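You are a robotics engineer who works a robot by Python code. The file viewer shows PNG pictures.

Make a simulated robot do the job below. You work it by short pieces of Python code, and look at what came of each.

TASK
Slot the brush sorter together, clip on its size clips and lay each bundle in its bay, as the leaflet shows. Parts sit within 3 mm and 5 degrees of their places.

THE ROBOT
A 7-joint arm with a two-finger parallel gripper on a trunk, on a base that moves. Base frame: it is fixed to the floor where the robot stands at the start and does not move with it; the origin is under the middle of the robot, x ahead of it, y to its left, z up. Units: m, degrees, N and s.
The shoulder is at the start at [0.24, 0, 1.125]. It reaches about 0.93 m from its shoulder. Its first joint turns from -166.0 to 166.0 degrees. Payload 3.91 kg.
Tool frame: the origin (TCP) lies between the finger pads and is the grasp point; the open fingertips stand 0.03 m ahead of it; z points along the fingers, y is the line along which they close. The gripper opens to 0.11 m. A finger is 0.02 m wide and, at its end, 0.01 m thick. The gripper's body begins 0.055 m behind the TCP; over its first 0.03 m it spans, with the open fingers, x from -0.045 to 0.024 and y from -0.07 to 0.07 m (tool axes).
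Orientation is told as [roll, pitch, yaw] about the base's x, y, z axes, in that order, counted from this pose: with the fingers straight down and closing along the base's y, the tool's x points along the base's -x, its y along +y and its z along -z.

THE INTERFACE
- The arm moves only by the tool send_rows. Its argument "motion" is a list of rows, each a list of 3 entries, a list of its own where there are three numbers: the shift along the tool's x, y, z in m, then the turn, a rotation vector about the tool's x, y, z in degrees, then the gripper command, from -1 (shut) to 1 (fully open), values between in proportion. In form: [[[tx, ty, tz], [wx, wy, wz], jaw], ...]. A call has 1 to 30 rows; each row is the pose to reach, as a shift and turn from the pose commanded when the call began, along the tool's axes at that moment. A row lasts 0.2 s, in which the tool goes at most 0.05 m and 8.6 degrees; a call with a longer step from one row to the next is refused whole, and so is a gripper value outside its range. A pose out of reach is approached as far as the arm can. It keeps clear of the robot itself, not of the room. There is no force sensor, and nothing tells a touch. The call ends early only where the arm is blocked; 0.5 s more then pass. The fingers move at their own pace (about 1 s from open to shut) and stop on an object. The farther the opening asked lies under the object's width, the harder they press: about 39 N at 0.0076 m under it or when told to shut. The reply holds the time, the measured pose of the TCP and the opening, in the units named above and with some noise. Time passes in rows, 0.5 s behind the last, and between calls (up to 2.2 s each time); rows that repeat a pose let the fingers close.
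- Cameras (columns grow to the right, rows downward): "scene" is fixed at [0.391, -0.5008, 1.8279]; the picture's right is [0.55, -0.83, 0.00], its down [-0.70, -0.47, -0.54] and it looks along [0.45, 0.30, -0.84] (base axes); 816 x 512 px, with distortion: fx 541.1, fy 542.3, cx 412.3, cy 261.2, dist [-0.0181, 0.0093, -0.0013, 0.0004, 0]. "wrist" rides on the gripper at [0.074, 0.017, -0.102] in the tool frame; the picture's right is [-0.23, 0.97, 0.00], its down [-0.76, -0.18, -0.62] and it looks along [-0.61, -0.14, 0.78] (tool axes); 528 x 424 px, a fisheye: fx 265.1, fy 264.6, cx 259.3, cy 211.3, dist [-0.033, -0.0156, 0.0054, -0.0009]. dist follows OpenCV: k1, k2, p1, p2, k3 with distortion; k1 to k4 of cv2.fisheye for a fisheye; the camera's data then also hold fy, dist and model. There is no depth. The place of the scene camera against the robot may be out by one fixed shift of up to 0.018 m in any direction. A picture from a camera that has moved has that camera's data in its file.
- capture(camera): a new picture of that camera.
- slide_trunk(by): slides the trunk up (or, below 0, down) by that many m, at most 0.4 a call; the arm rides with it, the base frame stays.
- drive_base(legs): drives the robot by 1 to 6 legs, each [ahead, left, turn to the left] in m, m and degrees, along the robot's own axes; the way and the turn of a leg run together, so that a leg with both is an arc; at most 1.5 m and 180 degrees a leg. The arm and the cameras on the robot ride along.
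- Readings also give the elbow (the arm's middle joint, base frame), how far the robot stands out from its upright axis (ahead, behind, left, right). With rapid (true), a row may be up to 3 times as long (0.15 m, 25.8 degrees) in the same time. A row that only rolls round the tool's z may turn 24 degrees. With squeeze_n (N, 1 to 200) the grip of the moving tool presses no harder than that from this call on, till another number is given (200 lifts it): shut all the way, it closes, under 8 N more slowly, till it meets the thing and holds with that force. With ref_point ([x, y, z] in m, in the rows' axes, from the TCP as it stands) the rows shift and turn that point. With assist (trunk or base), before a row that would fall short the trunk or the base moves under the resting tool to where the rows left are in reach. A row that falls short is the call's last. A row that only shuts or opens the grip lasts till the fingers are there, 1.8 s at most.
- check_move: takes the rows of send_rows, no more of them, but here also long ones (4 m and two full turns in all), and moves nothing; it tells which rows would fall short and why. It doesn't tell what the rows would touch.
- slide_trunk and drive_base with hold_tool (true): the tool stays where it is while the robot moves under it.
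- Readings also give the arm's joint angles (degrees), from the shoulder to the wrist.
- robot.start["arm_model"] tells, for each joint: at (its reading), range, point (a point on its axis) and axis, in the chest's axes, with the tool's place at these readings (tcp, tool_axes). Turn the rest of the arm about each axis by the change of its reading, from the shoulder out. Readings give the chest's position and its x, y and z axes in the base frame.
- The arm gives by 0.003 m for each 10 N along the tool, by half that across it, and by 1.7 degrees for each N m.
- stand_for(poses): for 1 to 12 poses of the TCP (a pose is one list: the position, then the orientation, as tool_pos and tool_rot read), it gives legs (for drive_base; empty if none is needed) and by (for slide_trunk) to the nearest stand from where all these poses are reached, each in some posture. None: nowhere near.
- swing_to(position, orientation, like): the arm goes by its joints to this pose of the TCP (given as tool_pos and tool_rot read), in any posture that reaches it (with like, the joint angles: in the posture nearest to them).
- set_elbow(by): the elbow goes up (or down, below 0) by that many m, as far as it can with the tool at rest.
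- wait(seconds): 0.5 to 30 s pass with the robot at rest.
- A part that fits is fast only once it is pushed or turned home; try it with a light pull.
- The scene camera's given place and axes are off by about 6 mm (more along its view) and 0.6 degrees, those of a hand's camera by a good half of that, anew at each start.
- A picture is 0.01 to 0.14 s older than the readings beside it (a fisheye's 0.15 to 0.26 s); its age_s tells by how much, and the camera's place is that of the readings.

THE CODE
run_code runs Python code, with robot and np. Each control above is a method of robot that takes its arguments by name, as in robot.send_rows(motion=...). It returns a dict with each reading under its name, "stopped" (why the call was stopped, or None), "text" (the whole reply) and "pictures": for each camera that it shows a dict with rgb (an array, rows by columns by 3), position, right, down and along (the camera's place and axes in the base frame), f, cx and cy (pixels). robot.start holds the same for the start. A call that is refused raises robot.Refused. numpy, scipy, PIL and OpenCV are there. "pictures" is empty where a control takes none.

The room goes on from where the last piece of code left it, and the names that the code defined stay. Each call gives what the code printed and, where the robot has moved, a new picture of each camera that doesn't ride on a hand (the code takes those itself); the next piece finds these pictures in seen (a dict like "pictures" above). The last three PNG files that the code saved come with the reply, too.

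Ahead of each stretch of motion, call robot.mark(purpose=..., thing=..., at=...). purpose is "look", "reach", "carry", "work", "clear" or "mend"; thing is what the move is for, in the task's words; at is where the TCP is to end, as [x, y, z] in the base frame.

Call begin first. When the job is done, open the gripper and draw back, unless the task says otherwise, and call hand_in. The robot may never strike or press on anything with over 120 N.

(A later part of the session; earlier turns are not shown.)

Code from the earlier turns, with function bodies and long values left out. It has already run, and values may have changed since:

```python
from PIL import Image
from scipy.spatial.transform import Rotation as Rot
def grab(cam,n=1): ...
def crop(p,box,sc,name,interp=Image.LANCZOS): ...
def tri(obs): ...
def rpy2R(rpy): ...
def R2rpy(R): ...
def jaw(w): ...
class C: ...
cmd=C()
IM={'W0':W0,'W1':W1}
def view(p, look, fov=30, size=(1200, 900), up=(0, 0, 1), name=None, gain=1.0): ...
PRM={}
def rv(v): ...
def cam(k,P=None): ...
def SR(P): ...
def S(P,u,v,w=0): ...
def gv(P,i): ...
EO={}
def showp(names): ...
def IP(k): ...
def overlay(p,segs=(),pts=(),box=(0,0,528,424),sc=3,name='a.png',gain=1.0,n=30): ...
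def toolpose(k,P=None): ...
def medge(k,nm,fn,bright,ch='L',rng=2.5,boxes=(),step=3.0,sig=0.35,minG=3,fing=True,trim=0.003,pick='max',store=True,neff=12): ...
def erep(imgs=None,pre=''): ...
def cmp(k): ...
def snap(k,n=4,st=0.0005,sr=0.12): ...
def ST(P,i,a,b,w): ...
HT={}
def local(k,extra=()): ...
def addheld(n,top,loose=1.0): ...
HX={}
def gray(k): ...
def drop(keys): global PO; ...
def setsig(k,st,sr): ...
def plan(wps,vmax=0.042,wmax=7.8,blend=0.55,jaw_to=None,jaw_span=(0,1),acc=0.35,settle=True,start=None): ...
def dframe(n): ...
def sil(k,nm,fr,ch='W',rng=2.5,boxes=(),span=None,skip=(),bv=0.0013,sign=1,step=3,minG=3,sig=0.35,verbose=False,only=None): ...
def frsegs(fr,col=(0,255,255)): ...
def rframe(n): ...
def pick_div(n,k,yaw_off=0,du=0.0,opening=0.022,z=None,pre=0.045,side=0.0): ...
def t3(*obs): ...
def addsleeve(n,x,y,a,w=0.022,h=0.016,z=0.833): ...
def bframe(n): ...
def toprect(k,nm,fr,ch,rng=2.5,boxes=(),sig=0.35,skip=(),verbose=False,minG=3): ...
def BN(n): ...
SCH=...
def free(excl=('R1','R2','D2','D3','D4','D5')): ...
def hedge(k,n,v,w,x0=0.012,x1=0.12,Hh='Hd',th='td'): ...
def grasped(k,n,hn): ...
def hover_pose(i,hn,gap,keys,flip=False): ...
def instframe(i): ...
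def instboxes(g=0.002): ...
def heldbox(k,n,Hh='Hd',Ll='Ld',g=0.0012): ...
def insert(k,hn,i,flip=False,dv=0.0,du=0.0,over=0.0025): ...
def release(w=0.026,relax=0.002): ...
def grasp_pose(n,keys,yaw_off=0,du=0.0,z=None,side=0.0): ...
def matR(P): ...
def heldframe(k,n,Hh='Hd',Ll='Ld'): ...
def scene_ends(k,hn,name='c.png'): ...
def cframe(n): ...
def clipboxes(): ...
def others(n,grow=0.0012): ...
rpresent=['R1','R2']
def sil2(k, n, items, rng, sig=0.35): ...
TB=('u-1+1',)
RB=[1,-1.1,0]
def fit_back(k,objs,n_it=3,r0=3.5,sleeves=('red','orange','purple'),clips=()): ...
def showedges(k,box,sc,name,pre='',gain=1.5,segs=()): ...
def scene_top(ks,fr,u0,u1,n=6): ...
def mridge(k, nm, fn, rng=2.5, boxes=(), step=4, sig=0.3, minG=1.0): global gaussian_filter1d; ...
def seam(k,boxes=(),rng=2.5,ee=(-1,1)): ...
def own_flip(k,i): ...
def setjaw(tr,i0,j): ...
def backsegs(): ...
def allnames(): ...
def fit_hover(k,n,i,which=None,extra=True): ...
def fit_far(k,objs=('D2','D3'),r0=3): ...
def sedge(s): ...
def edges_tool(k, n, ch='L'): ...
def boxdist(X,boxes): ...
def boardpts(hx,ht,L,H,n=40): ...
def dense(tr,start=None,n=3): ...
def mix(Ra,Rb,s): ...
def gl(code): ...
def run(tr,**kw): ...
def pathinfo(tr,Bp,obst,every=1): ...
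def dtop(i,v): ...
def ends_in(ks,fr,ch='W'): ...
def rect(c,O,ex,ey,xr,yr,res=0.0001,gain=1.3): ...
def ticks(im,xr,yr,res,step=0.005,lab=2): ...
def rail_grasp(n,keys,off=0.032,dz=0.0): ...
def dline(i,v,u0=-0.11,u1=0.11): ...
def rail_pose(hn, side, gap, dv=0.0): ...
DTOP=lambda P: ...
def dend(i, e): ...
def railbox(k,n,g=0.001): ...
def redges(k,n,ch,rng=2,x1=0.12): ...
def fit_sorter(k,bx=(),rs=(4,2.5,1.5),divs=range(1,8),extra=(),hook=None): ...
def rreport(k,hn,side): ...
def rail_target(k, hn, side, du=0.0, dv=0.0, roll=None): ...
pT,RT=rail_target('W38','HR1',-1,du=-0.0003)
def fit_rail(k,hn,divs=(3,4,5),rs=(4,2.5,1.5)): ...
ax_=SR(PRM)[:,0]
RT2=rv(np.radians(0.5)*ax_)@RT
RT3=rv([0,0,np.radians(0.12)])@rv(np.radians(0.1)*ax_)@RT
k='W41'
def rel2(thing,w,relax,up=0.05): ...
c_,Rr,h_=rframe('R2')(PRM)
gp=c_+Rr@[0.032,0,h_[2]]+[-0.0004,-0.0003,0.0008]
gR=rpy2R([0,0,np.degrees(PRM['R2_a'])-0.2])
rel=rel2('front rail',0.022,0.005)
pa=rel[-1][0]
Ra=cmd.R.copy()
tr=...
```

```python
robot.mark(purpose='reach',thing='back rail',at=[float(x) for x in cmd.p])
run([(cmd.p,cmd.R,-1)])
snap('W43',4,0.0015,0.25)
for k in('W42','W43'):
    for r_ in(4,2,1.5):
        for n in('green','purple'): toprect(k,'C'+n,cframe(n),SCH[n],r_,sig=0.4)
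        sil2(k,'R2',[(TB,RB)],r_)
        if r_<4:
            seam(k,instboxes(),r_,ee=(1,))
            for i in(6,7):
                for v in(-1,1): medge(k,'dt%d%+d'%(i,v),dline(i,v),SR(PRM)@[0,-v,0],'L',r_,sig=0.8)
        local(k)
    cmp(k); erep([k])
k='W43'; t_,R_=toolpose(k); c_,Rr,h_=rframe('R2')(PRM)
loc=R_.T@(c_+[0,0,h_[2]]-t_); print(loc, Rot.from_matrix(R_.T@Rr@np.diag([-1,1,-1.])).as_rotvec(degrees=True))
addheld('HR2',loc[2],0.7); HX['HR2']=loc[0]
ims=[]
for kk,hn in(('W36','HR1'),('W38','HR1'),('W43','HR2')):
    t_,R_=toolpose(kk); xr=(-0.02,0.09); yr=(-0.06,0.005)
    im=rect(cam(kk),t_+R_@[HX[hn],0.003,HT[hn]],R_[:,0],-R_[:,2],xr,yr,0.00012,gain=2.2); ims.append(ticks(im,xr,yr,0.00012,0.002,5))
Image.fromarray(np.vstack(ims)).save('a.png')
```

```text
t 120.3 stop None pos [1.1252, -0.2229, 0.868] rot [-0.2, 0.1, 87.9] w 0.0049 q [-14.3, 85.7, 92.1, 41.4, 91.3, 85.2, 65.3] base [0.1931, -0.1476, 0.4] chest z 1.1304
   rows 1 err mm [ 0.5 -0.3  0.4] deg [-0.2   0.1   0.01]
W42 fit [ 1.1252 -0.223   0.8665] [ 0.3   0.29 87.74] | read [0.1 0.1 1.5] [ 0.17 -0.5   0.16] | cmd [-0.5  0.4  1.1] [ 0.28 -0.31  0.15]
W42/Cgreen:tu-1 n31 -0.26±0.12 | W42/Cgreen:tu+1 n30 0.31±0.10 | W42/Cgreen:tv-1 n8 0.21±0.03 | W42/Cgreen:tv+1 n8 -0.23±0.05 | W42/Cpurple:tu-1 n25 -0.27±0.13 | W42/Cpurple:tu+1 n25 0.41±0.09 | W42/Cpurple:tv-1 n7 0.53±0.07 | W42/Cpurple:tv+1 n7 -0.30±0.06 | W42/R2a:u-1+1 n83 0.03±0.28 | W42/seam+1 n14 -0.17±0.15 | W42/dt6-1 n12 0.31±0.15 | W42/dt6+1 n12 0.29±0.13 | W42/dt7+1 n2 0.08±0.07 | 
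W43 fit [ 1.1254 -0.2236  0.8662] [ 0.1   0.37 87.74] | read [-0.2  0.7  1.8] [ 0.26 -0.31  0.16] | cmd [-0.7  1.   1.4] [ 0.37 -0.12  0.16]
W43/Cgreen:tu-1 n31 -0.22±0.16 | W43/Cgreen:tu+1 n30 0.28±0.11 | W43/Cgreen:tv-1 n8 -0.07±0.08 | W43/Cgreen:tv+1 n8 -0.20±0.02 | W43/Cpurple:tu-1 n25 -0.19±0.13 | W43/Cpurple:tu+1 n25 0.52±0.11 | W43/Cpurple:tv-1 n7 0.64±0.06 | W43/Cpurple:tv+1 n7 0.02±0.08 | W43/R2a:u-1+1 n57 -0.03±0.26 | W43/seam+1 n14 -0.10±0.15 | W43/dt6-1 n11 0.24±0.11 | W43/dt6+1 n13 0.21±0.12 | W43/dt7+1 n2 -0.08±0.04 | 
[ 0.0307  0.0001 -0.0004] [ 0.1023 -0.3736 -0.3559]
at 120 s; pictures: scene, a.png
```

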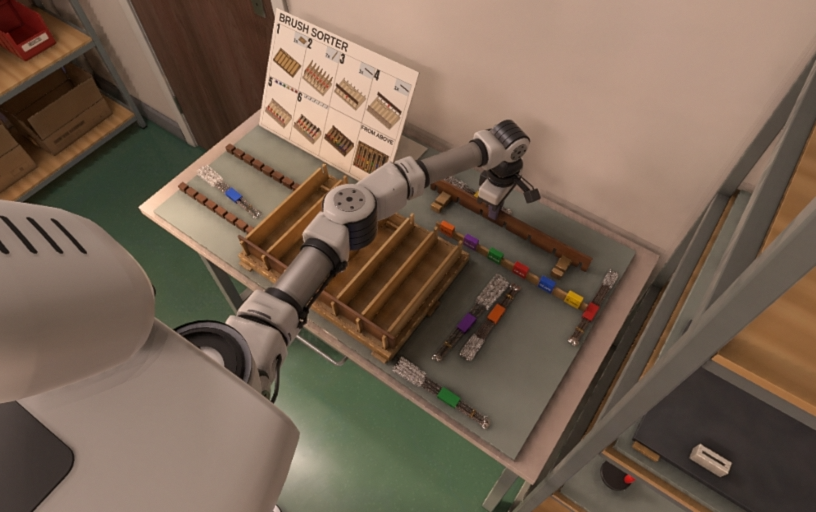

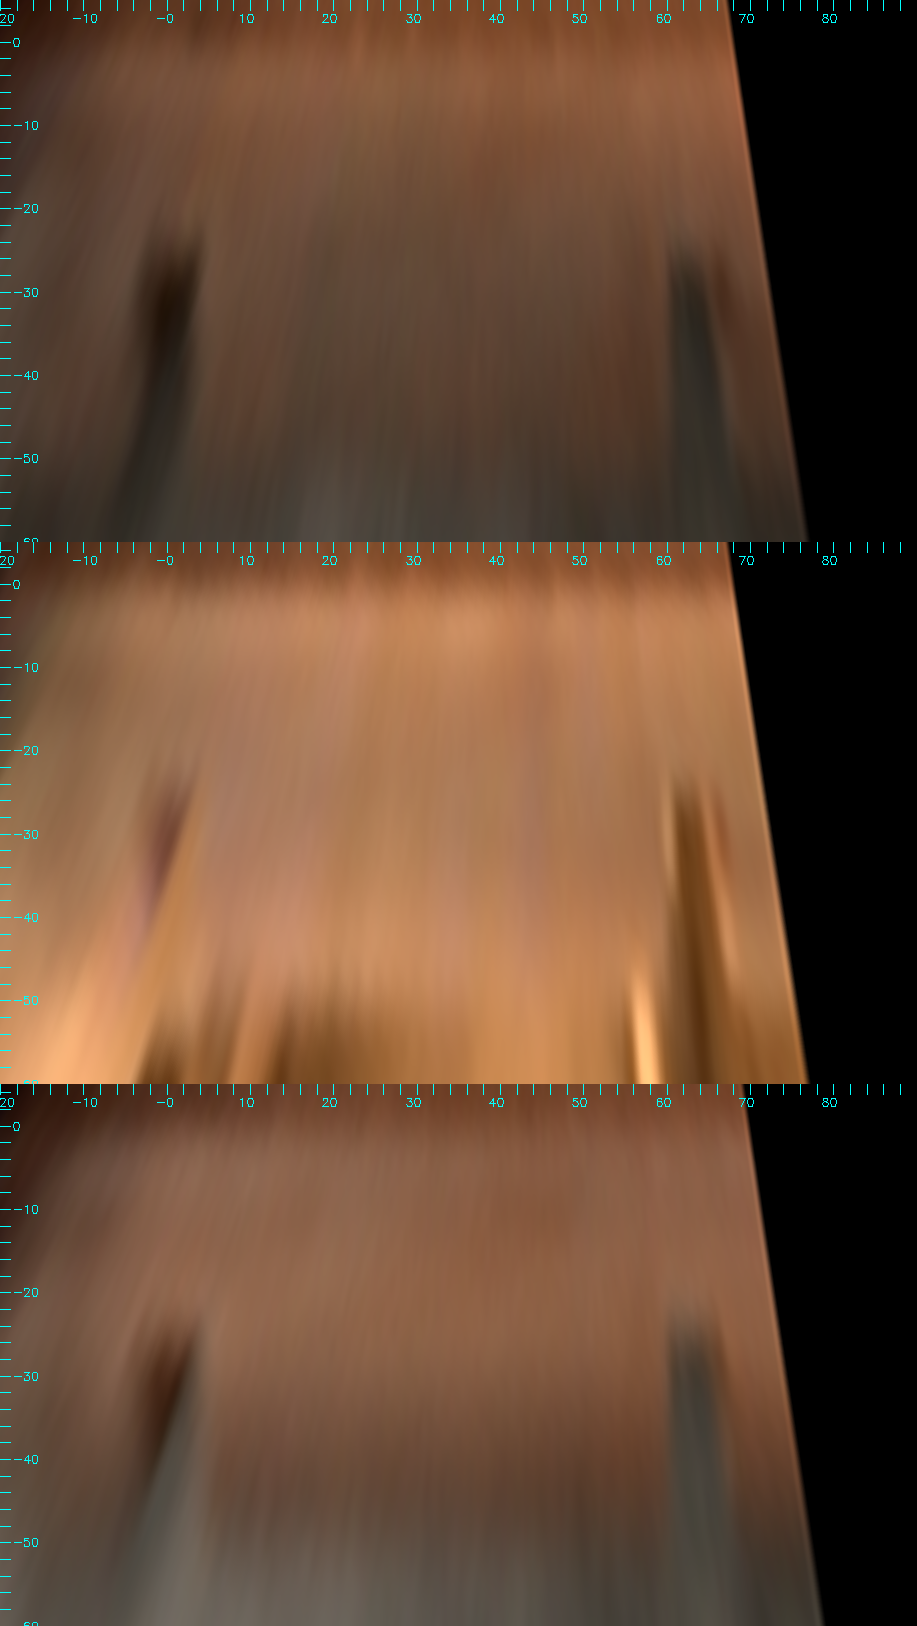

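```python
rpresent.remove('R2')
pB,RB_=rail_pose('HR2',1,0.004); pB=pB+[-0.0003,0.0006,0.0008]; RB_=rpy2R([0,0,88.05])
pa=cmd.p.copy(); Ra=cmd.R.copy()
tr=plan([(pa+[0,0,0.035],Ra,0.022),(pa+[-0.015,0,0.10],Ra),(np.array([1.015,-0.14,0.982]),RB_),(pB+[0,-0.008,0.033],RB_),(pB,RB_,0.02)])
Bp=boardpts(HX['HR2'],HT['HR2'],PRM['Lr'],PRM['Hr'],120)
pathinfo(tr,Bp,instboxes(0)+clipboxes())
dd=[boxdist(p+Bp@R.T,instboxes(0)+clipboxes()).min() for p,R,j in dense(tr)]; print(min(dd))
assert min(dd)>0.002
robot.mark(purpose='carry',thing='back rail',at=[float(x) for x in pB])
run(tr)
snap('W44',6,0.0015,0.2); k='W44'
overlay(cam(k),frsegs(heldframe(k,'HR2','Hr','Lr'),(255,255,0))+sum([frsegs(instframe(i)) for i in range(3,6)],[]),sc=2.5,name='a.png',gain=1.3)
```

```text
[ 1.125 -0.223  0.875] [ 0.  0. 88.] j -1.00 min d 0.085 10 umax 0.276 xmin 1.116 y -0.463 -0.043 zmin 0.824
[ 1.124 -0.223  0.89 ] [ 0.  0. 88.] j -1.00 min d 0.085 10 umax 0.276 xmin 1.116 y -0.463 -0.043 zmin 0.839
[ 1.121 -0.223  0.918] [ 0.  0. 88.] j -1.00 min d 0.083 10 umax 0.272 xmin 1.112 y -0.463 -0.043 zmin 0.867
[ 1.111 -0.22   0.951] [ 0.  0. 88.] j -1.00 min d 0.087 10 umax 0.262 xmin 1.102 y -0.461 -0.041 zmin 0.9
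[ 1.09  -0.205  0.969] [ 0.  0. 88.] j -1.00 min d 0.084 10 umax 0.24 xmin 1.081 y -0.446 -0.025 zmin 0.919
[ 1.061 -0.18   0.975] [ 0.  0. 88.] j -1.00 min d 0.076 6 umax 0.211 xmin 1.053 y -0.421 -0.001 zmin 0.924
[ 1.033 -0.154  0.979] [ 0.  0. 88.] j -1.00 min d 0.054 6 umax 0.181 xmin 1.024 y -0.395 0.026 zmin 0.929
[ 1.013 -0.122  0.982] [ 0.  0. 88.] j -1.00 min d 0.042 2 umax 0.161 xmin 1.005 y -0.363 0.057 zmin 0.931
[ 1.004 -0.085  0.982] [ 0.  0. 88.] j -1.00 min d 0.039 2 umax 0.15 xmin 0.995 y -0.326 0.095 zmin 0.932
[ 0.995 -0.046  0.982] [ 0.  0. 88.] j -1.00 min d 0.038 1 umax 0.14 xmin 0.987 y -0.287 0.133 zmin 0.932
[ 0.988 -0.012  0.98 ] [ 0.  0. 88.] j -1.00 min d 0.036 0 umax 0.132 xmin 0.98 y -0.252 0.168 zmin 0.93
[0.985 0.006 0.969] [ 0.  0. 88.] j -1.00 min d 0.024 0 umax 0.128 xmin 0.977 y -0.235 0.185 zmin 0.919
[0.985 0.01  0.957] [ 0.  0. 88.] j -1.00 min d 0.012 0 umax 0.128 xmin 0.977 y -0.231 0.189 zmin 0.907
[0.985 0.011 0.951] [ 0.  0. 88.] j -1.00 min d 0.006 0 umax 0.128 xmin 0.977 y -0.229 0.191 zmin 0.9
[0.985 0.012 0.95 ] [ 0.  0. 88.] j -1.00 min d 0.005 0 umax 0.128 xmin 0.977 y -0.229 0.191 zmin 0.899
[0.985 0.012 0.95 ] [ 0.  0. 88.] j -1.00 min d 0.005 0 umax 0.128 xmin 0.977 y -0.229 0.191 zmin 0.899
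0.0047172167654407696
t 123.6 stop None pos [0.9851, 0.0103, 0.9504] rot [-0.2, 0.1, 87.8] w 0.0049 q [-58.7, 92.6, 88.4, 85.6, 87.5, 91.6, 65.5] base [0.1931, -0.1476, 0.4] chest z 1.1237
   rows 16 err mm [ 0.  -1.3  0.8] deg [-0.2   0.1  -0.25]
at 124 s; pictures: scene, a.png
```

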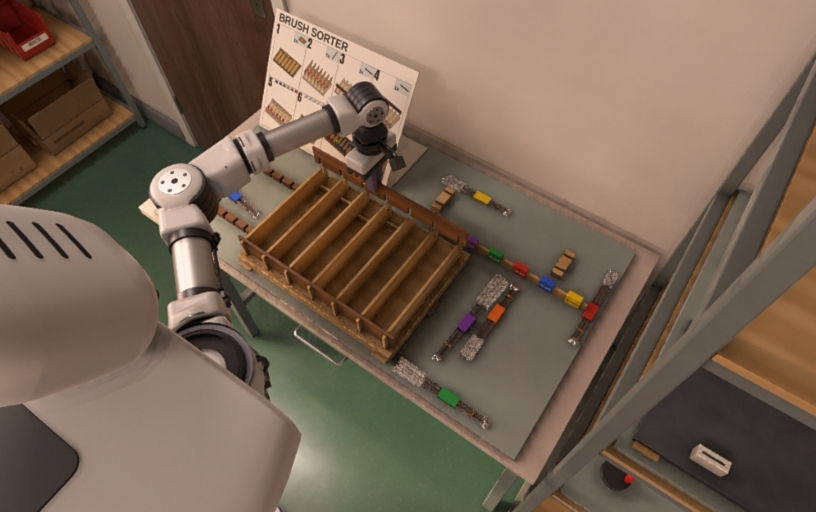

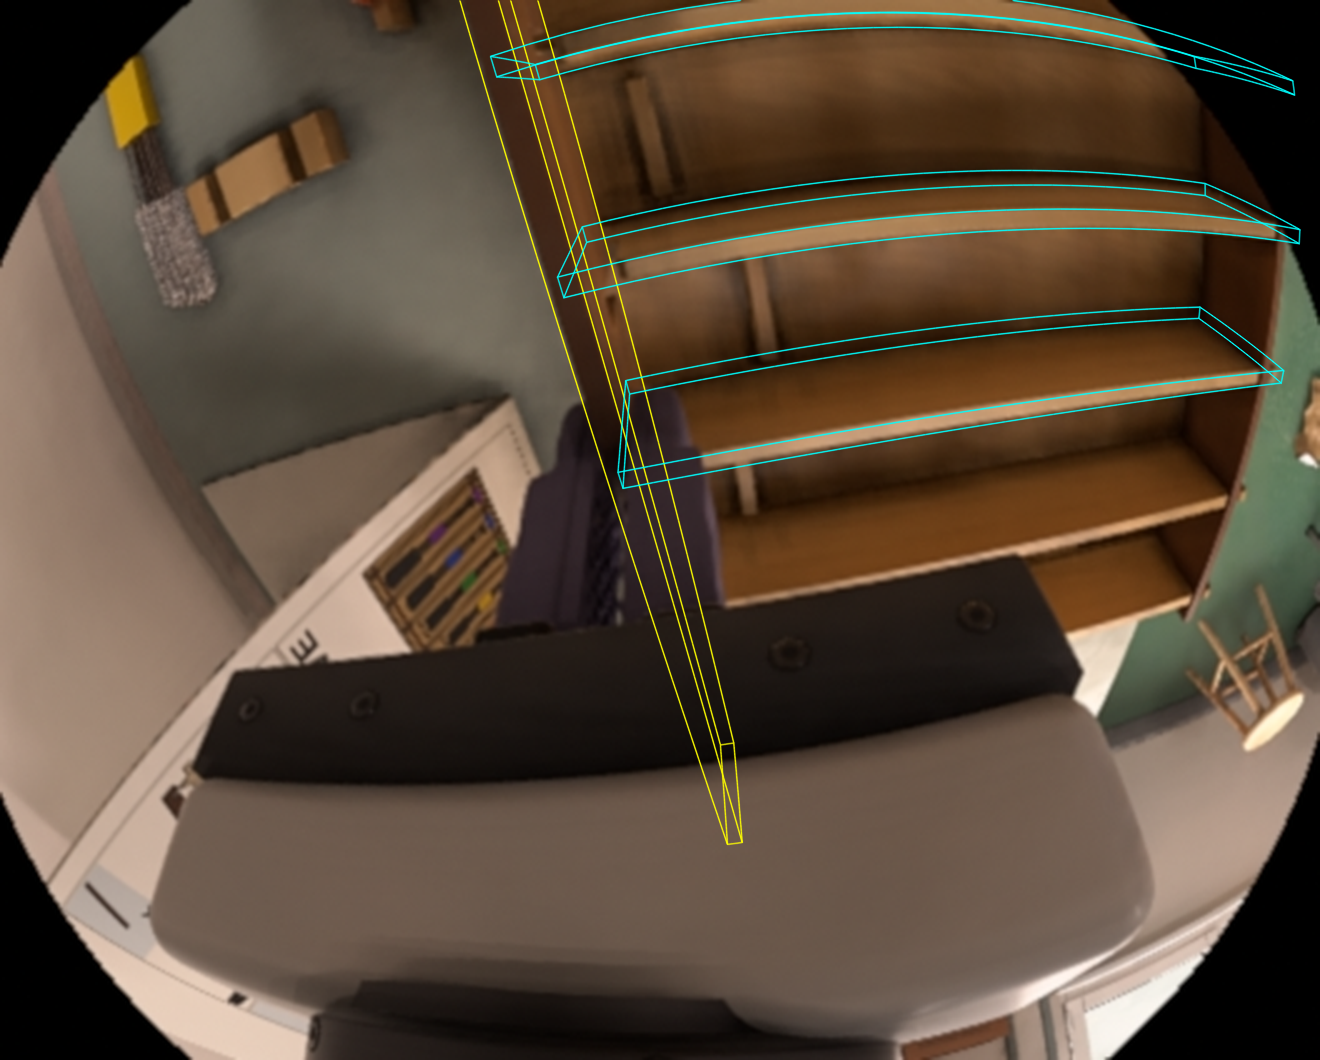

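```python
def frail(P,side=-1): return (S(P,side*0.1285,0,P['Hr']/2+0.0005),SR(P)@rv([0,0,np.pi/2]),np.array([P['Lr'],P['tr'],P['Hr']])/2)
k='W44'; hn='HR2'
def hook(k,r_):
    EO.pop((k,'dt5+1'),None); EO.pop((k,'seam+1'),None); EO.pop((k,'seam-1'),None)
    bx=instboxes(0.001)+[railbox(k,hn)]
    t_,R_=toolpose(k)
    medge(k,'Htb',hedge(k,hn,-1,1,Hh='Hr',th='tr'),R_@[0,-1,0],'L',min(r_,2))
    medge(k,'FRtop',lambda P:(S(P,-0.1285-P['tr']/2,-0.03,P['Hr']+0.0002),S(P,-0.1285-P['tr']/2,0.2,P['Hr']+0.0002)),SR(PRM)@[-1,0,0],[-0.5,1,0],r_,bx,sig=0.6)
    medge(k,'FRbot',lambda P:(S(P,-0.1285+P['tr']/2,-0.06,0.001),S(P,-0.1285+P['tr']/2,0.13,0.001)),SR(PRM)@[1,0,0],'L',r_,bx,sig=0.8)
    for i in(2,3,4):
        for s in(-1,1):
            medge(k,'st%d%+d'%(i,s),(lambda i,s:lambda P:(ST(P,i,s,-1,1),ST(P,i,s,1,1)))(i,s),SR(PRM)@[-s,0,0],'L',r_,bx,step=1.5,sig=0.5,neff=3)
fit_sorter(k,[railbox(k,hn)],divs=(2,3,4,5),hook=hook,extra=[hn+'_hy',hn+'_h_a',hn+'_h_l'])
showp(IP(k)+[hn+'_hy',hn+'_h_a',hn+'_h_l']); rreport(k,hn,1)
showedges(k,(170,0,528,260),3.8,'a.png',gain=1.6)
ims=[]
for i in(4,5):
    xr=(0.105,0.150); yr=(-0.02,0.02)
    im=rect(cam(k),S(PRM,0,gv(PRM,i),DTOP(PRM)),SR(PRM)[:,0],SR(PRM)[:,1],xr,yr,0.00008,gain=2.0); ims.append(ticks(im,xr,yr,0.00008))
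Image.fromarray(np.hstack(ims)).save('b.png')
IM['S_44']=grab('scene',6)
overlay(cam('S_44'),frsegs(heldframe(k,hn,'Hr','Lr'),(255,255,0)),box=(300,135,490,285),sc=7,name='c.png',gain=1.3)
```

```text
W44 fit [0.9843 0.0109 0.9508] [-0.12  0.06 87.92] | read [ 0.8 -0.6 -0.4] [-0.04 -0.08 -0.12] | cmd [ 0.8  0.8 -1.2] [0.07 0.12 0.13]
W44/dt2-1 n21 0.10±0.04 | W44/dt2+1 n20 -0.10±0.05 | W44/dt3-1 n72 -0.06±0.14 | W44/dt3+1 n71 0.09±0.14 | W44/dt4-1 n80 -0.16±0.20 | W44/dt4+1 n80 0.17±0.28 | W44/dt5-1 n11 -0.05±0.13 | W44/Htb n55 -0.04±0.13 | W44/FRtop n31 0.05±0.07 | W44/FRbot n13 -0.32±0.44 | W44/st2-1 n10 0.07±0.11 | W44/st2+1 n10 0.47±0.11 | W44/st3-1 n24 -0.29±0.16 | W44/st3+1 n24 -0.43±0.52 | W44/st4-1 n28 -0.31±0.25 | W44/st4+1 n28 0.31±0.22 | 
W44_tx=-0.73(0.36)  W44_ty=-0.07(0.35)  W44_tz=1.11(0.32)  W44_rx=0.01(0.11)  W44_ry=0.01(0.09)  W44_rz=0.10(0.05)  HR2_hy=0.00(0.09)  HR2_h_a=0.02(0.07)  HR2_h_l=-0.00(0.14)  
slot -1 bottom du,dv,gap [-0.41 -0.27  5.71] top du -0.57
slot 0 bottom du,dv,gap [-1.   -0.27  6.02] top du -1.16
slot 1 bottom du,dv,gap [-1.58 -0.27  6.33] top du -1.75
at 124 s; pictures: a.png, b.png, c.png
```

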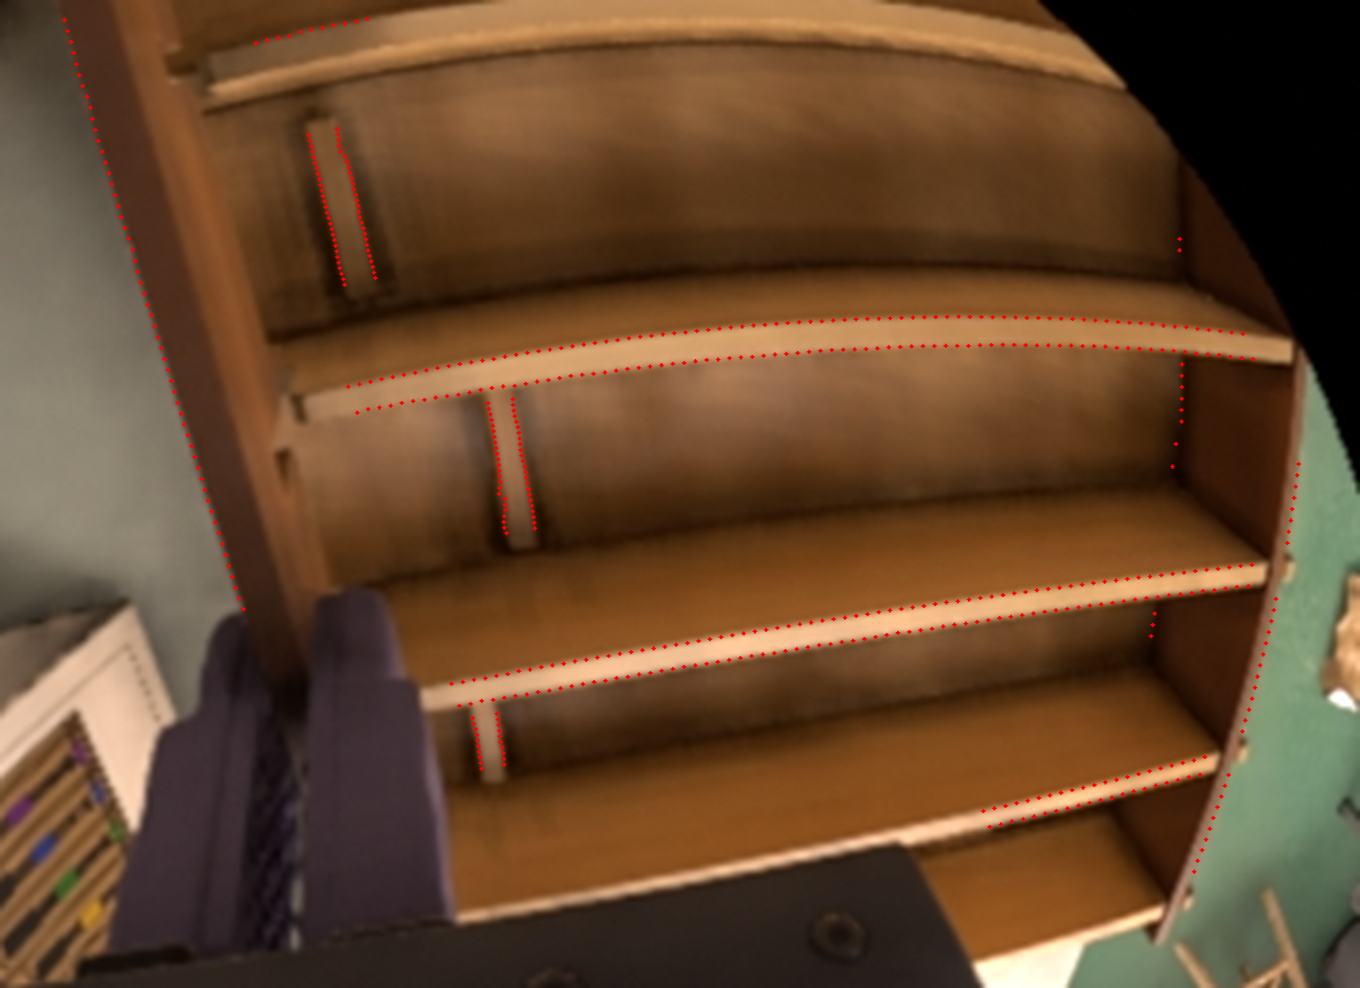

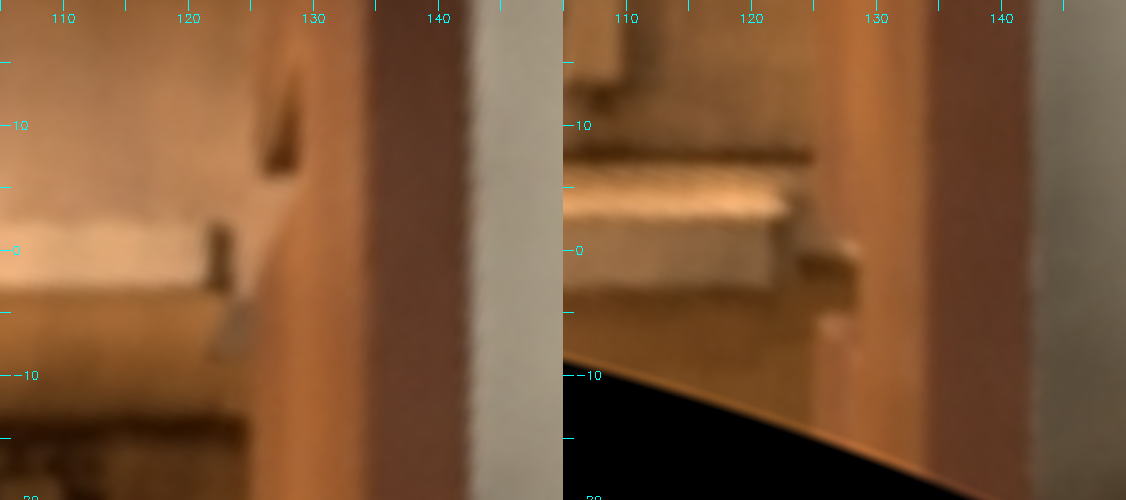

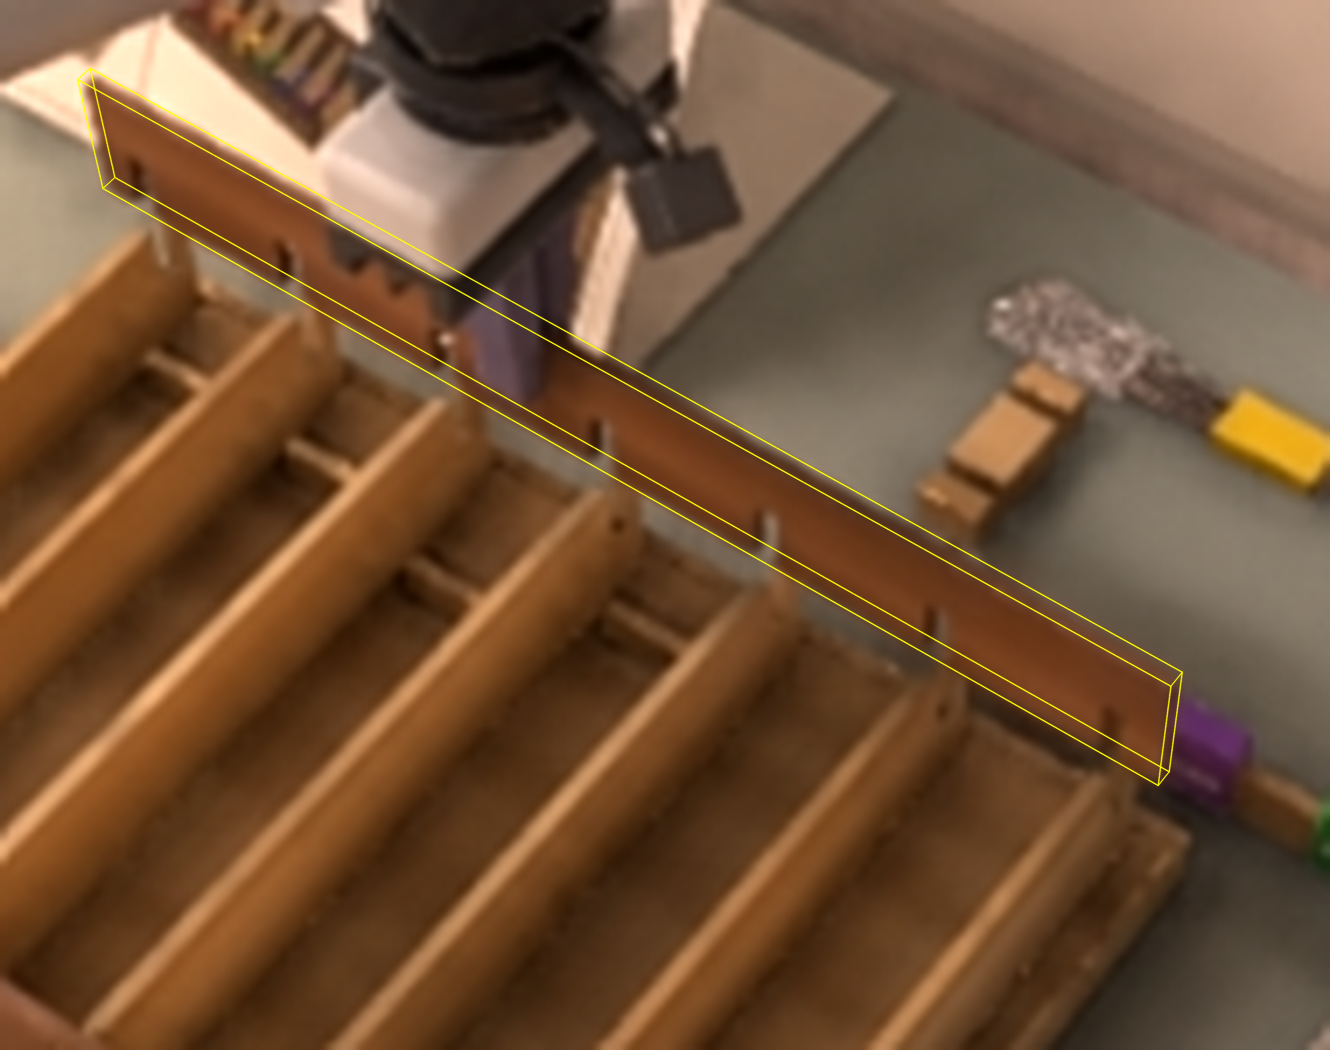

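```python
pT,RT=rail_target('W44','HR2',1,du=-0.0006)
RT=rv([0,0,Rot.from_matrix(RT@cmd.R.T).as_rotvec()[2]])@cmd.R
print(((pT-cmd.p)*1000).round(2),Rot.from_matrix(RT@cmd.R.T).as_rotvec(degrees=True).round(2))
robot.mark(purpose='work',thing='back rail',at=[float(x) for x in pT-[0,0,0.051]])
run([(pT-[0,0,d],RT,-1) for d in(-0.001,0.008,0.016,0.022,0.027,0.031,0.034)])
```

```text
[ 0.46  0.18 -5.97] [0.   0.   0.18]
t 125.9 stop None pos [0.9861, 0.0113, 0.9088] rot [-0.1, 0.0, 88.2] w 0.0049 q [-58.5, 89.8, 91.3, 85.4, 90.1, 88.7, 65.2] base [0.1931, -0.1476, 0.4] chest z 1.1237
   rows 7 err mm [ 0.6 -0.5 -0.8] deg [-0.1   0.   -0.03]
at 126 s; pictures: scene
```

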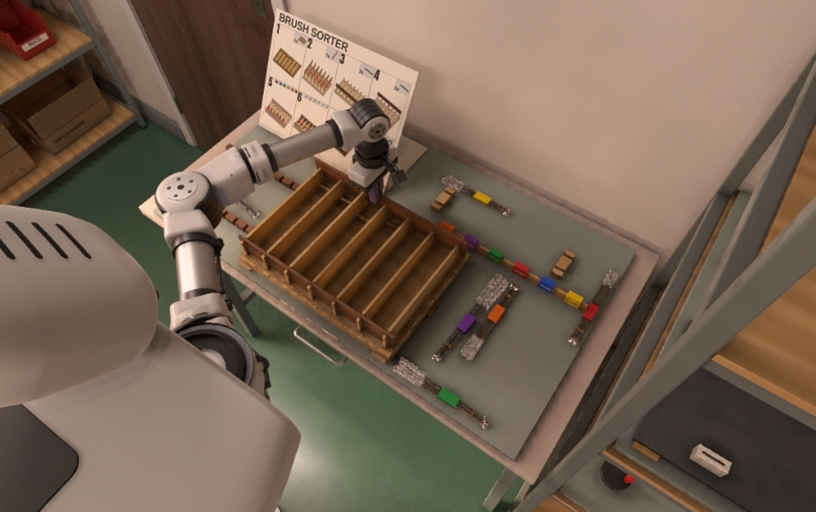

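```python
run([(pT-[0,0,d],RT,-1) for d in(0.041,0.047,0.052,0.055)])
snap('W45',4,0.0015,0.2); k='W45'; hn='HR2'
fit_sorter(k,[railbox(k,hn)],divs=(2,3,4,5),hook=hook); rreport(k,hn,1)
crop(IM['W45'],(130,0,330,200),5,'a.png')
```

```text
t 126.9 stop None pos [0.9855, 0.0119, 0.8926] rot [-0.2, 0.1, 88.2] w 0.0049 q [-58.4, 88.6, 92.4, 85.2, 91.2, 87.3, 65.3] base [0.1931, -0.1476, 0.4] chest z 1.1253
   rows 4 err mm [-0.   0.1  4. ] deg [-0.2   0.1  -0.03]
W45 fit [0.9865 0.0109 0.8934] [-0.17  0.08 88.18] | read [-1.   1.  -0.8] [-0.02 -0.03  0.02] | cmd [-0.9  0.9 -4.8] [0.09 0.17 0.04]
W45/dt2-1 n27 0.09±0.07 | W45/dt2+1 n27 0.00±0.10 | W45/dt3-1 n77 -0.07±0.07 | W45/dt3+1 n36 -0.06±0.15 | W45/dt4-1 n82 -0.36±0.09 | W45/dt4+1 n81 0.30±0.39 | W45/Htb n25 0.26±0.30 | W45/FRtop n4 -0.47±1.36 | W45/FRbot n8 0.36±0.53 | W45/st3-1 n25 -0.19±0.20 | W45/st3+1 n24 -0.77±0.69 | W45/st4-1 n37 -0.17±0.22 | W45/st4+1 n38 0.76±0.20 | 
slot -1 bottom du,dv,gap [  1.14  -0.24 -51.7 ] top du 0.93
slot 0 bottom du,dv,gap [  1.42  -0.24 -51.32] top du 1.21
slot 1 bottom du,dv,gap [  1.7   -0.24 -50.95] top du 1.49
at 127 s; pictures: scene, a.png
```

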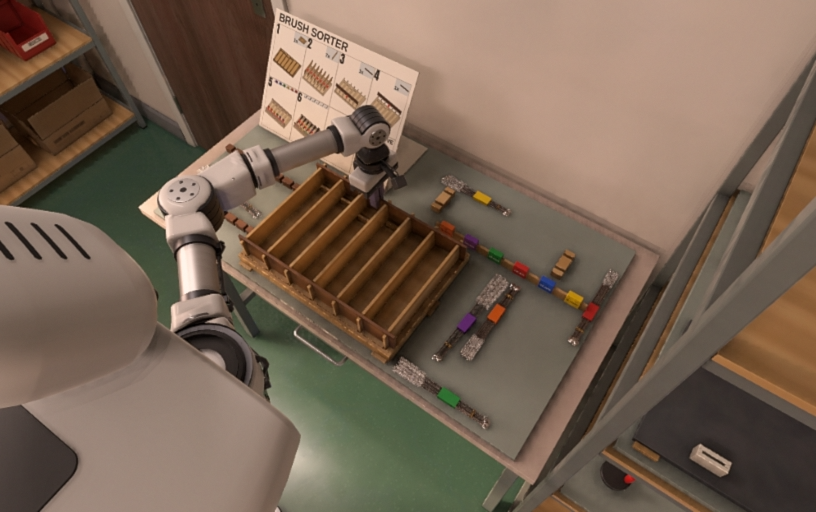

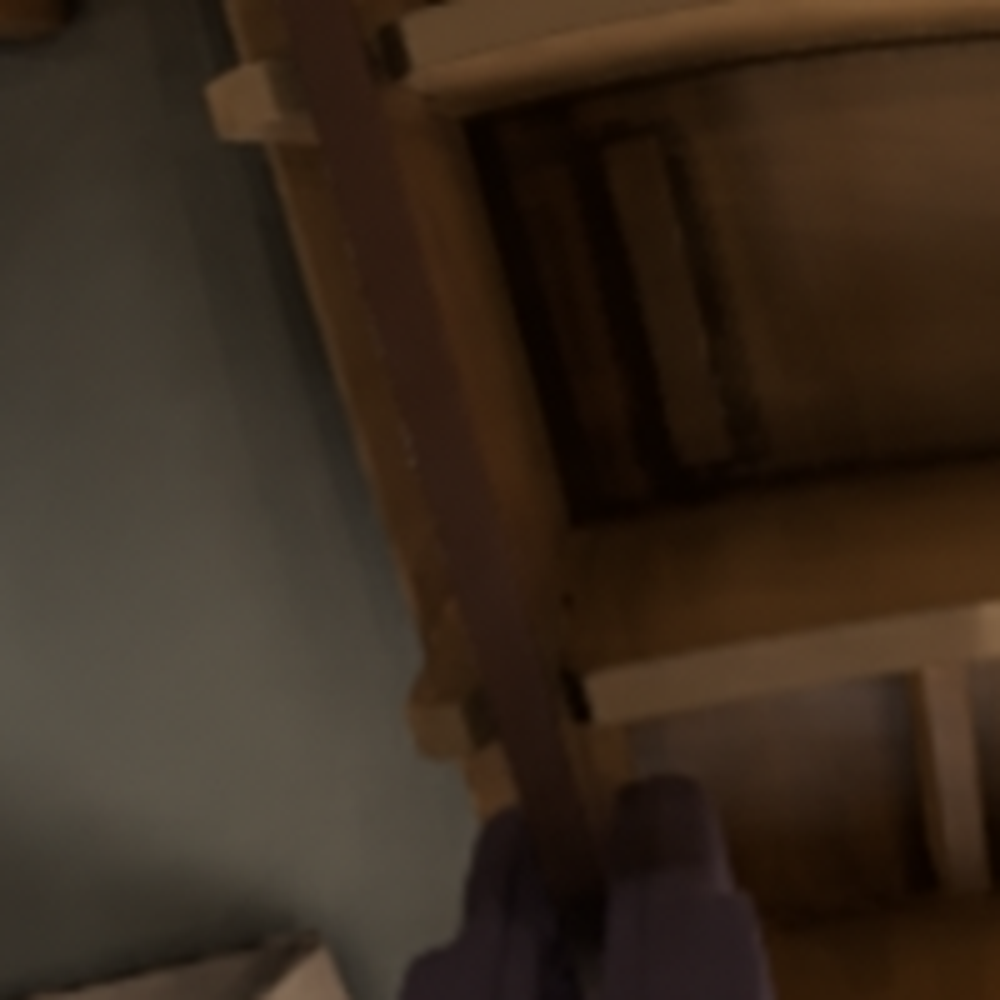

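```python
ims=[]
for kk,n in(('W43','purple'),('W36','purple'),('W27','green'),('W28','green')):
    c=cam(kk); c_,Rr,h_=cframe(n)(PRM)
    vp=view(c,c_,fov=np.degrees(2*np.arctan(0.035/np.linalg.norm(c_-c['position']))),size=(640,640),gain=2.0); ims.append(vp['rgb'])
Image.fromarray(np.vstack([np.hstack(ims[:2]),np.hstack(ims[2:])])).save('a.png')
crop(IM['W3'],(0,0,528,424),2.5,'b.png'); crop(IM['W2'],(0,0,528,424),2.5,'c.png')
```

```text
at 127 s; pictures: a.png, b.png, c.png
```

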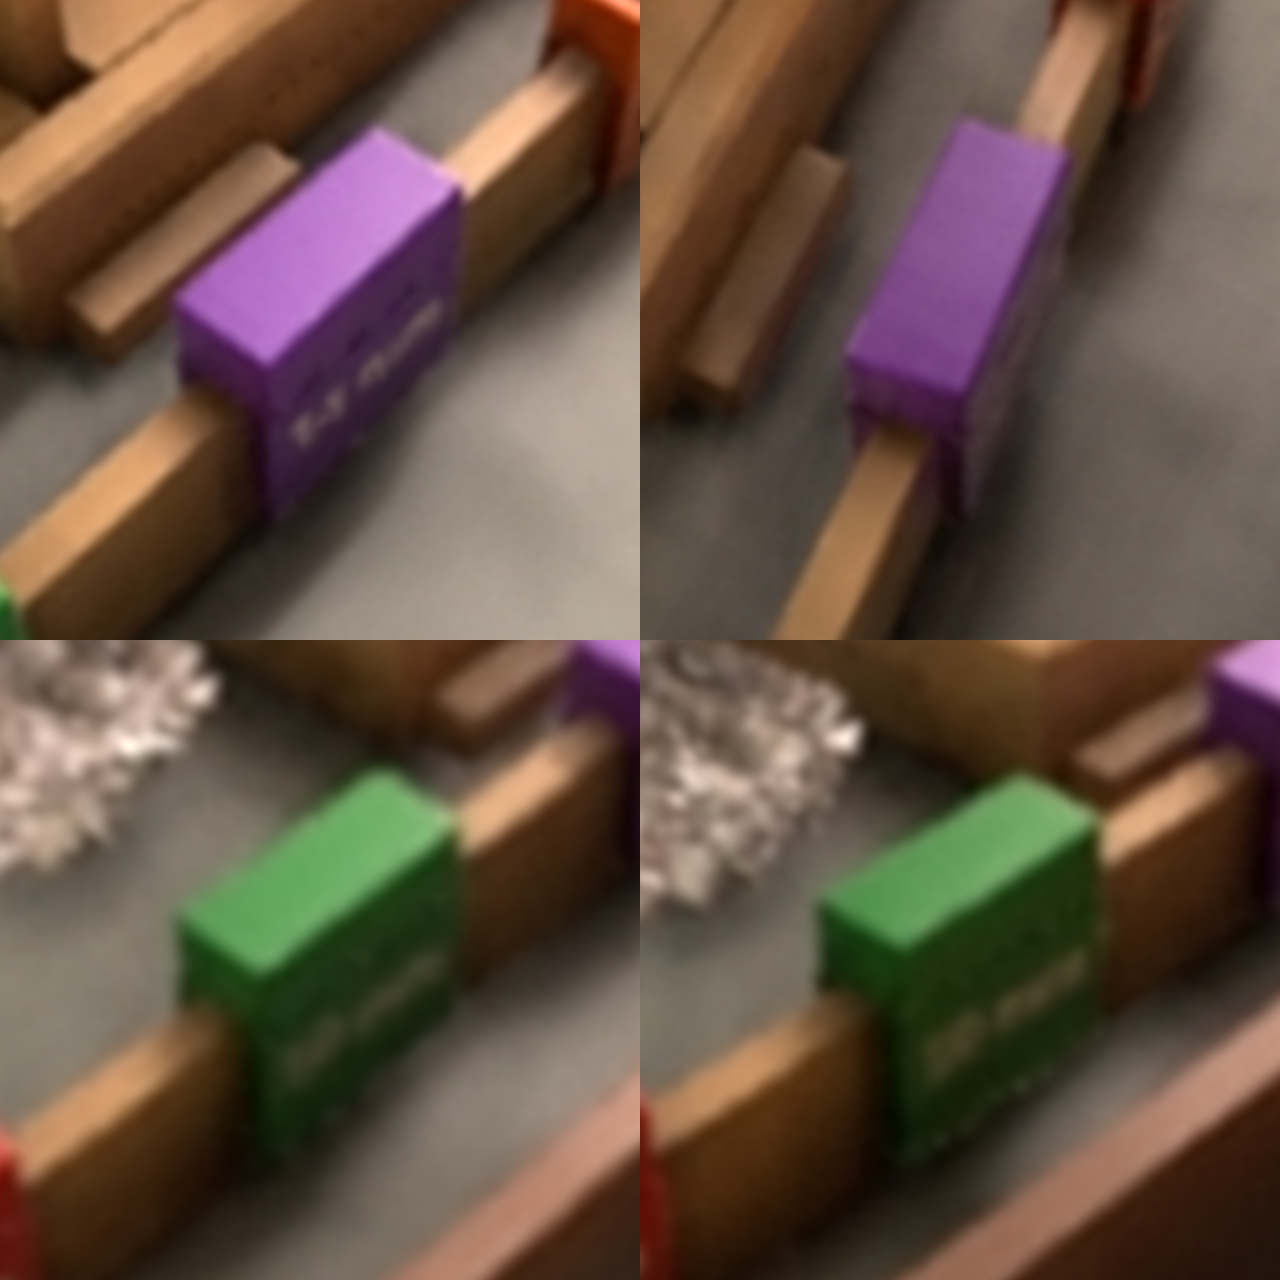

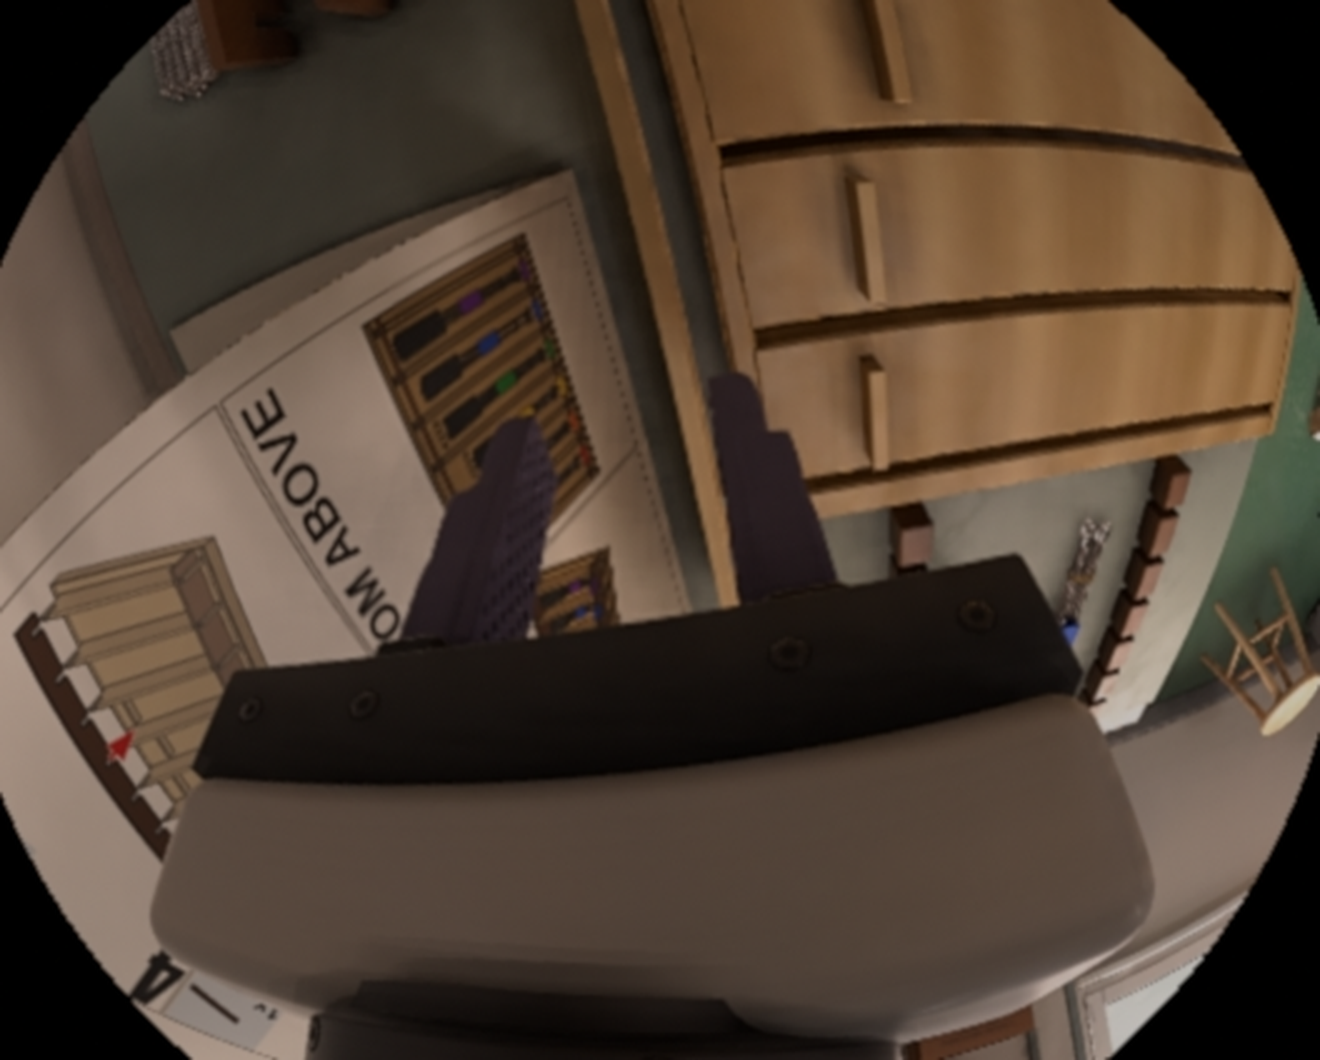

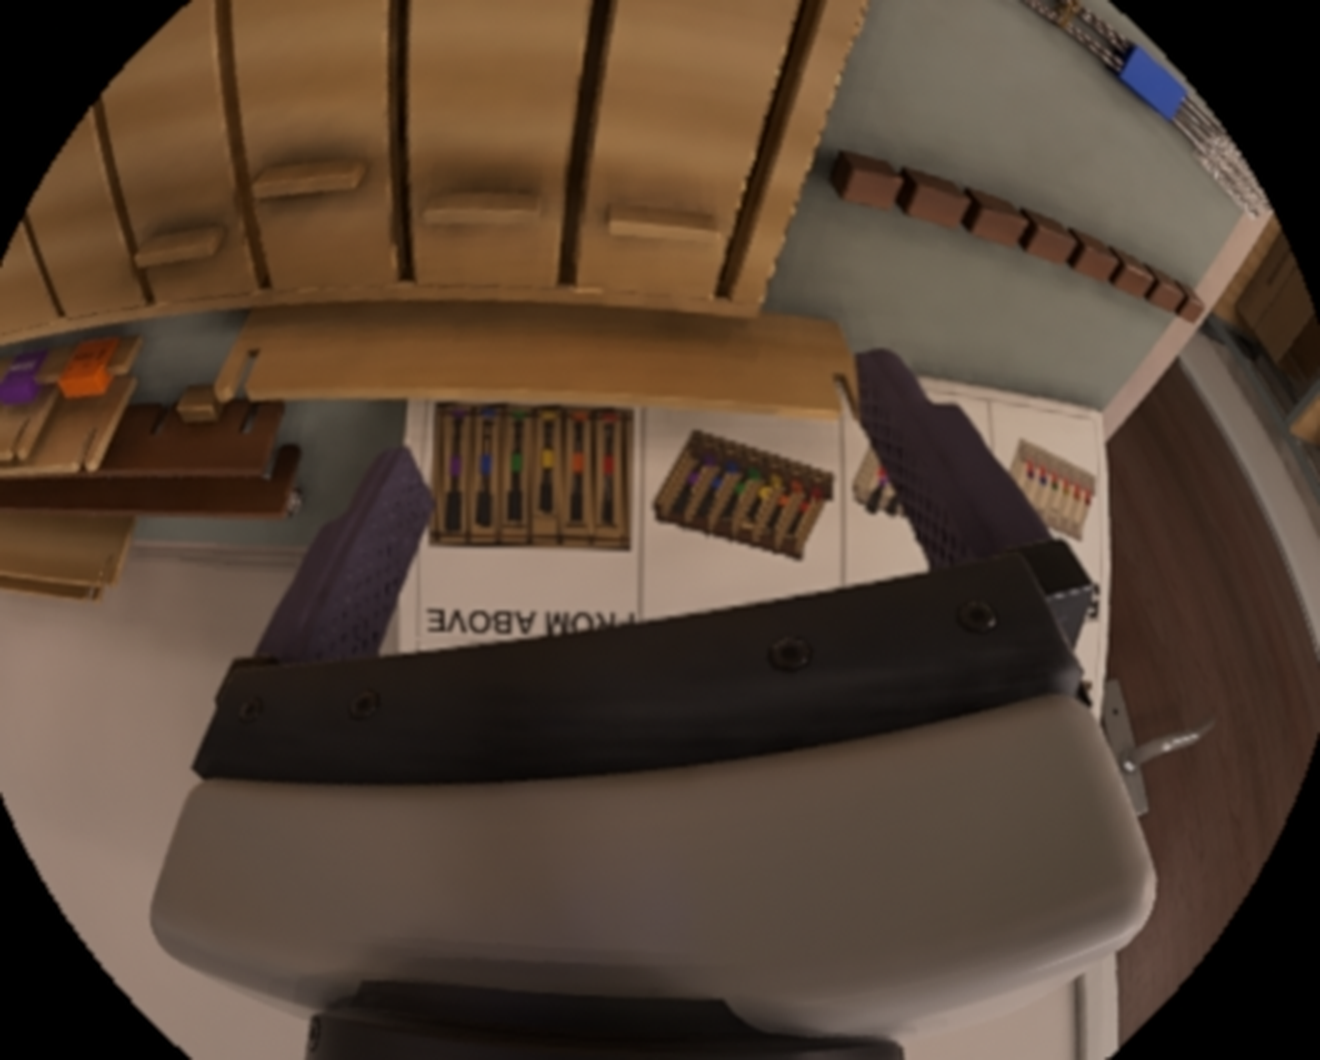

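```python
Xc,e_=tri([(cam('W2'),(530/2.5,478/2.5)),(cam('S_38'),(372,159))]); print(Xc,e_)
VP={}
for kk in('W4','W2','W21','W22','W44','W38'):
    c=cam(kk); d_=np.linalg.norm(Xc-c['position'])
    VP[kk]=view(c,Xc,fov=np.degrees(2*np.arctan(0.085/d_)),size=(660,660),gain=1.7); print(kk,round(d_,3))
Image.fromarray(np.vstack([np.hstack([VP[k]['rgb'] for k in('W4','W2','W21')]),np.hstack([VP[k]['rgb'] for k in('W22','W44','W38')])])).save('a.png')
```

```text
[1.087  0.0961 0.8741] [array([0.2, 0.3]), array([0. , 0.2])]
W4 0.158
W2 0.305
W21 0.217
W22 0.211
W44 0.28
W38 0.452
at 127 s; pictures: a.png
```

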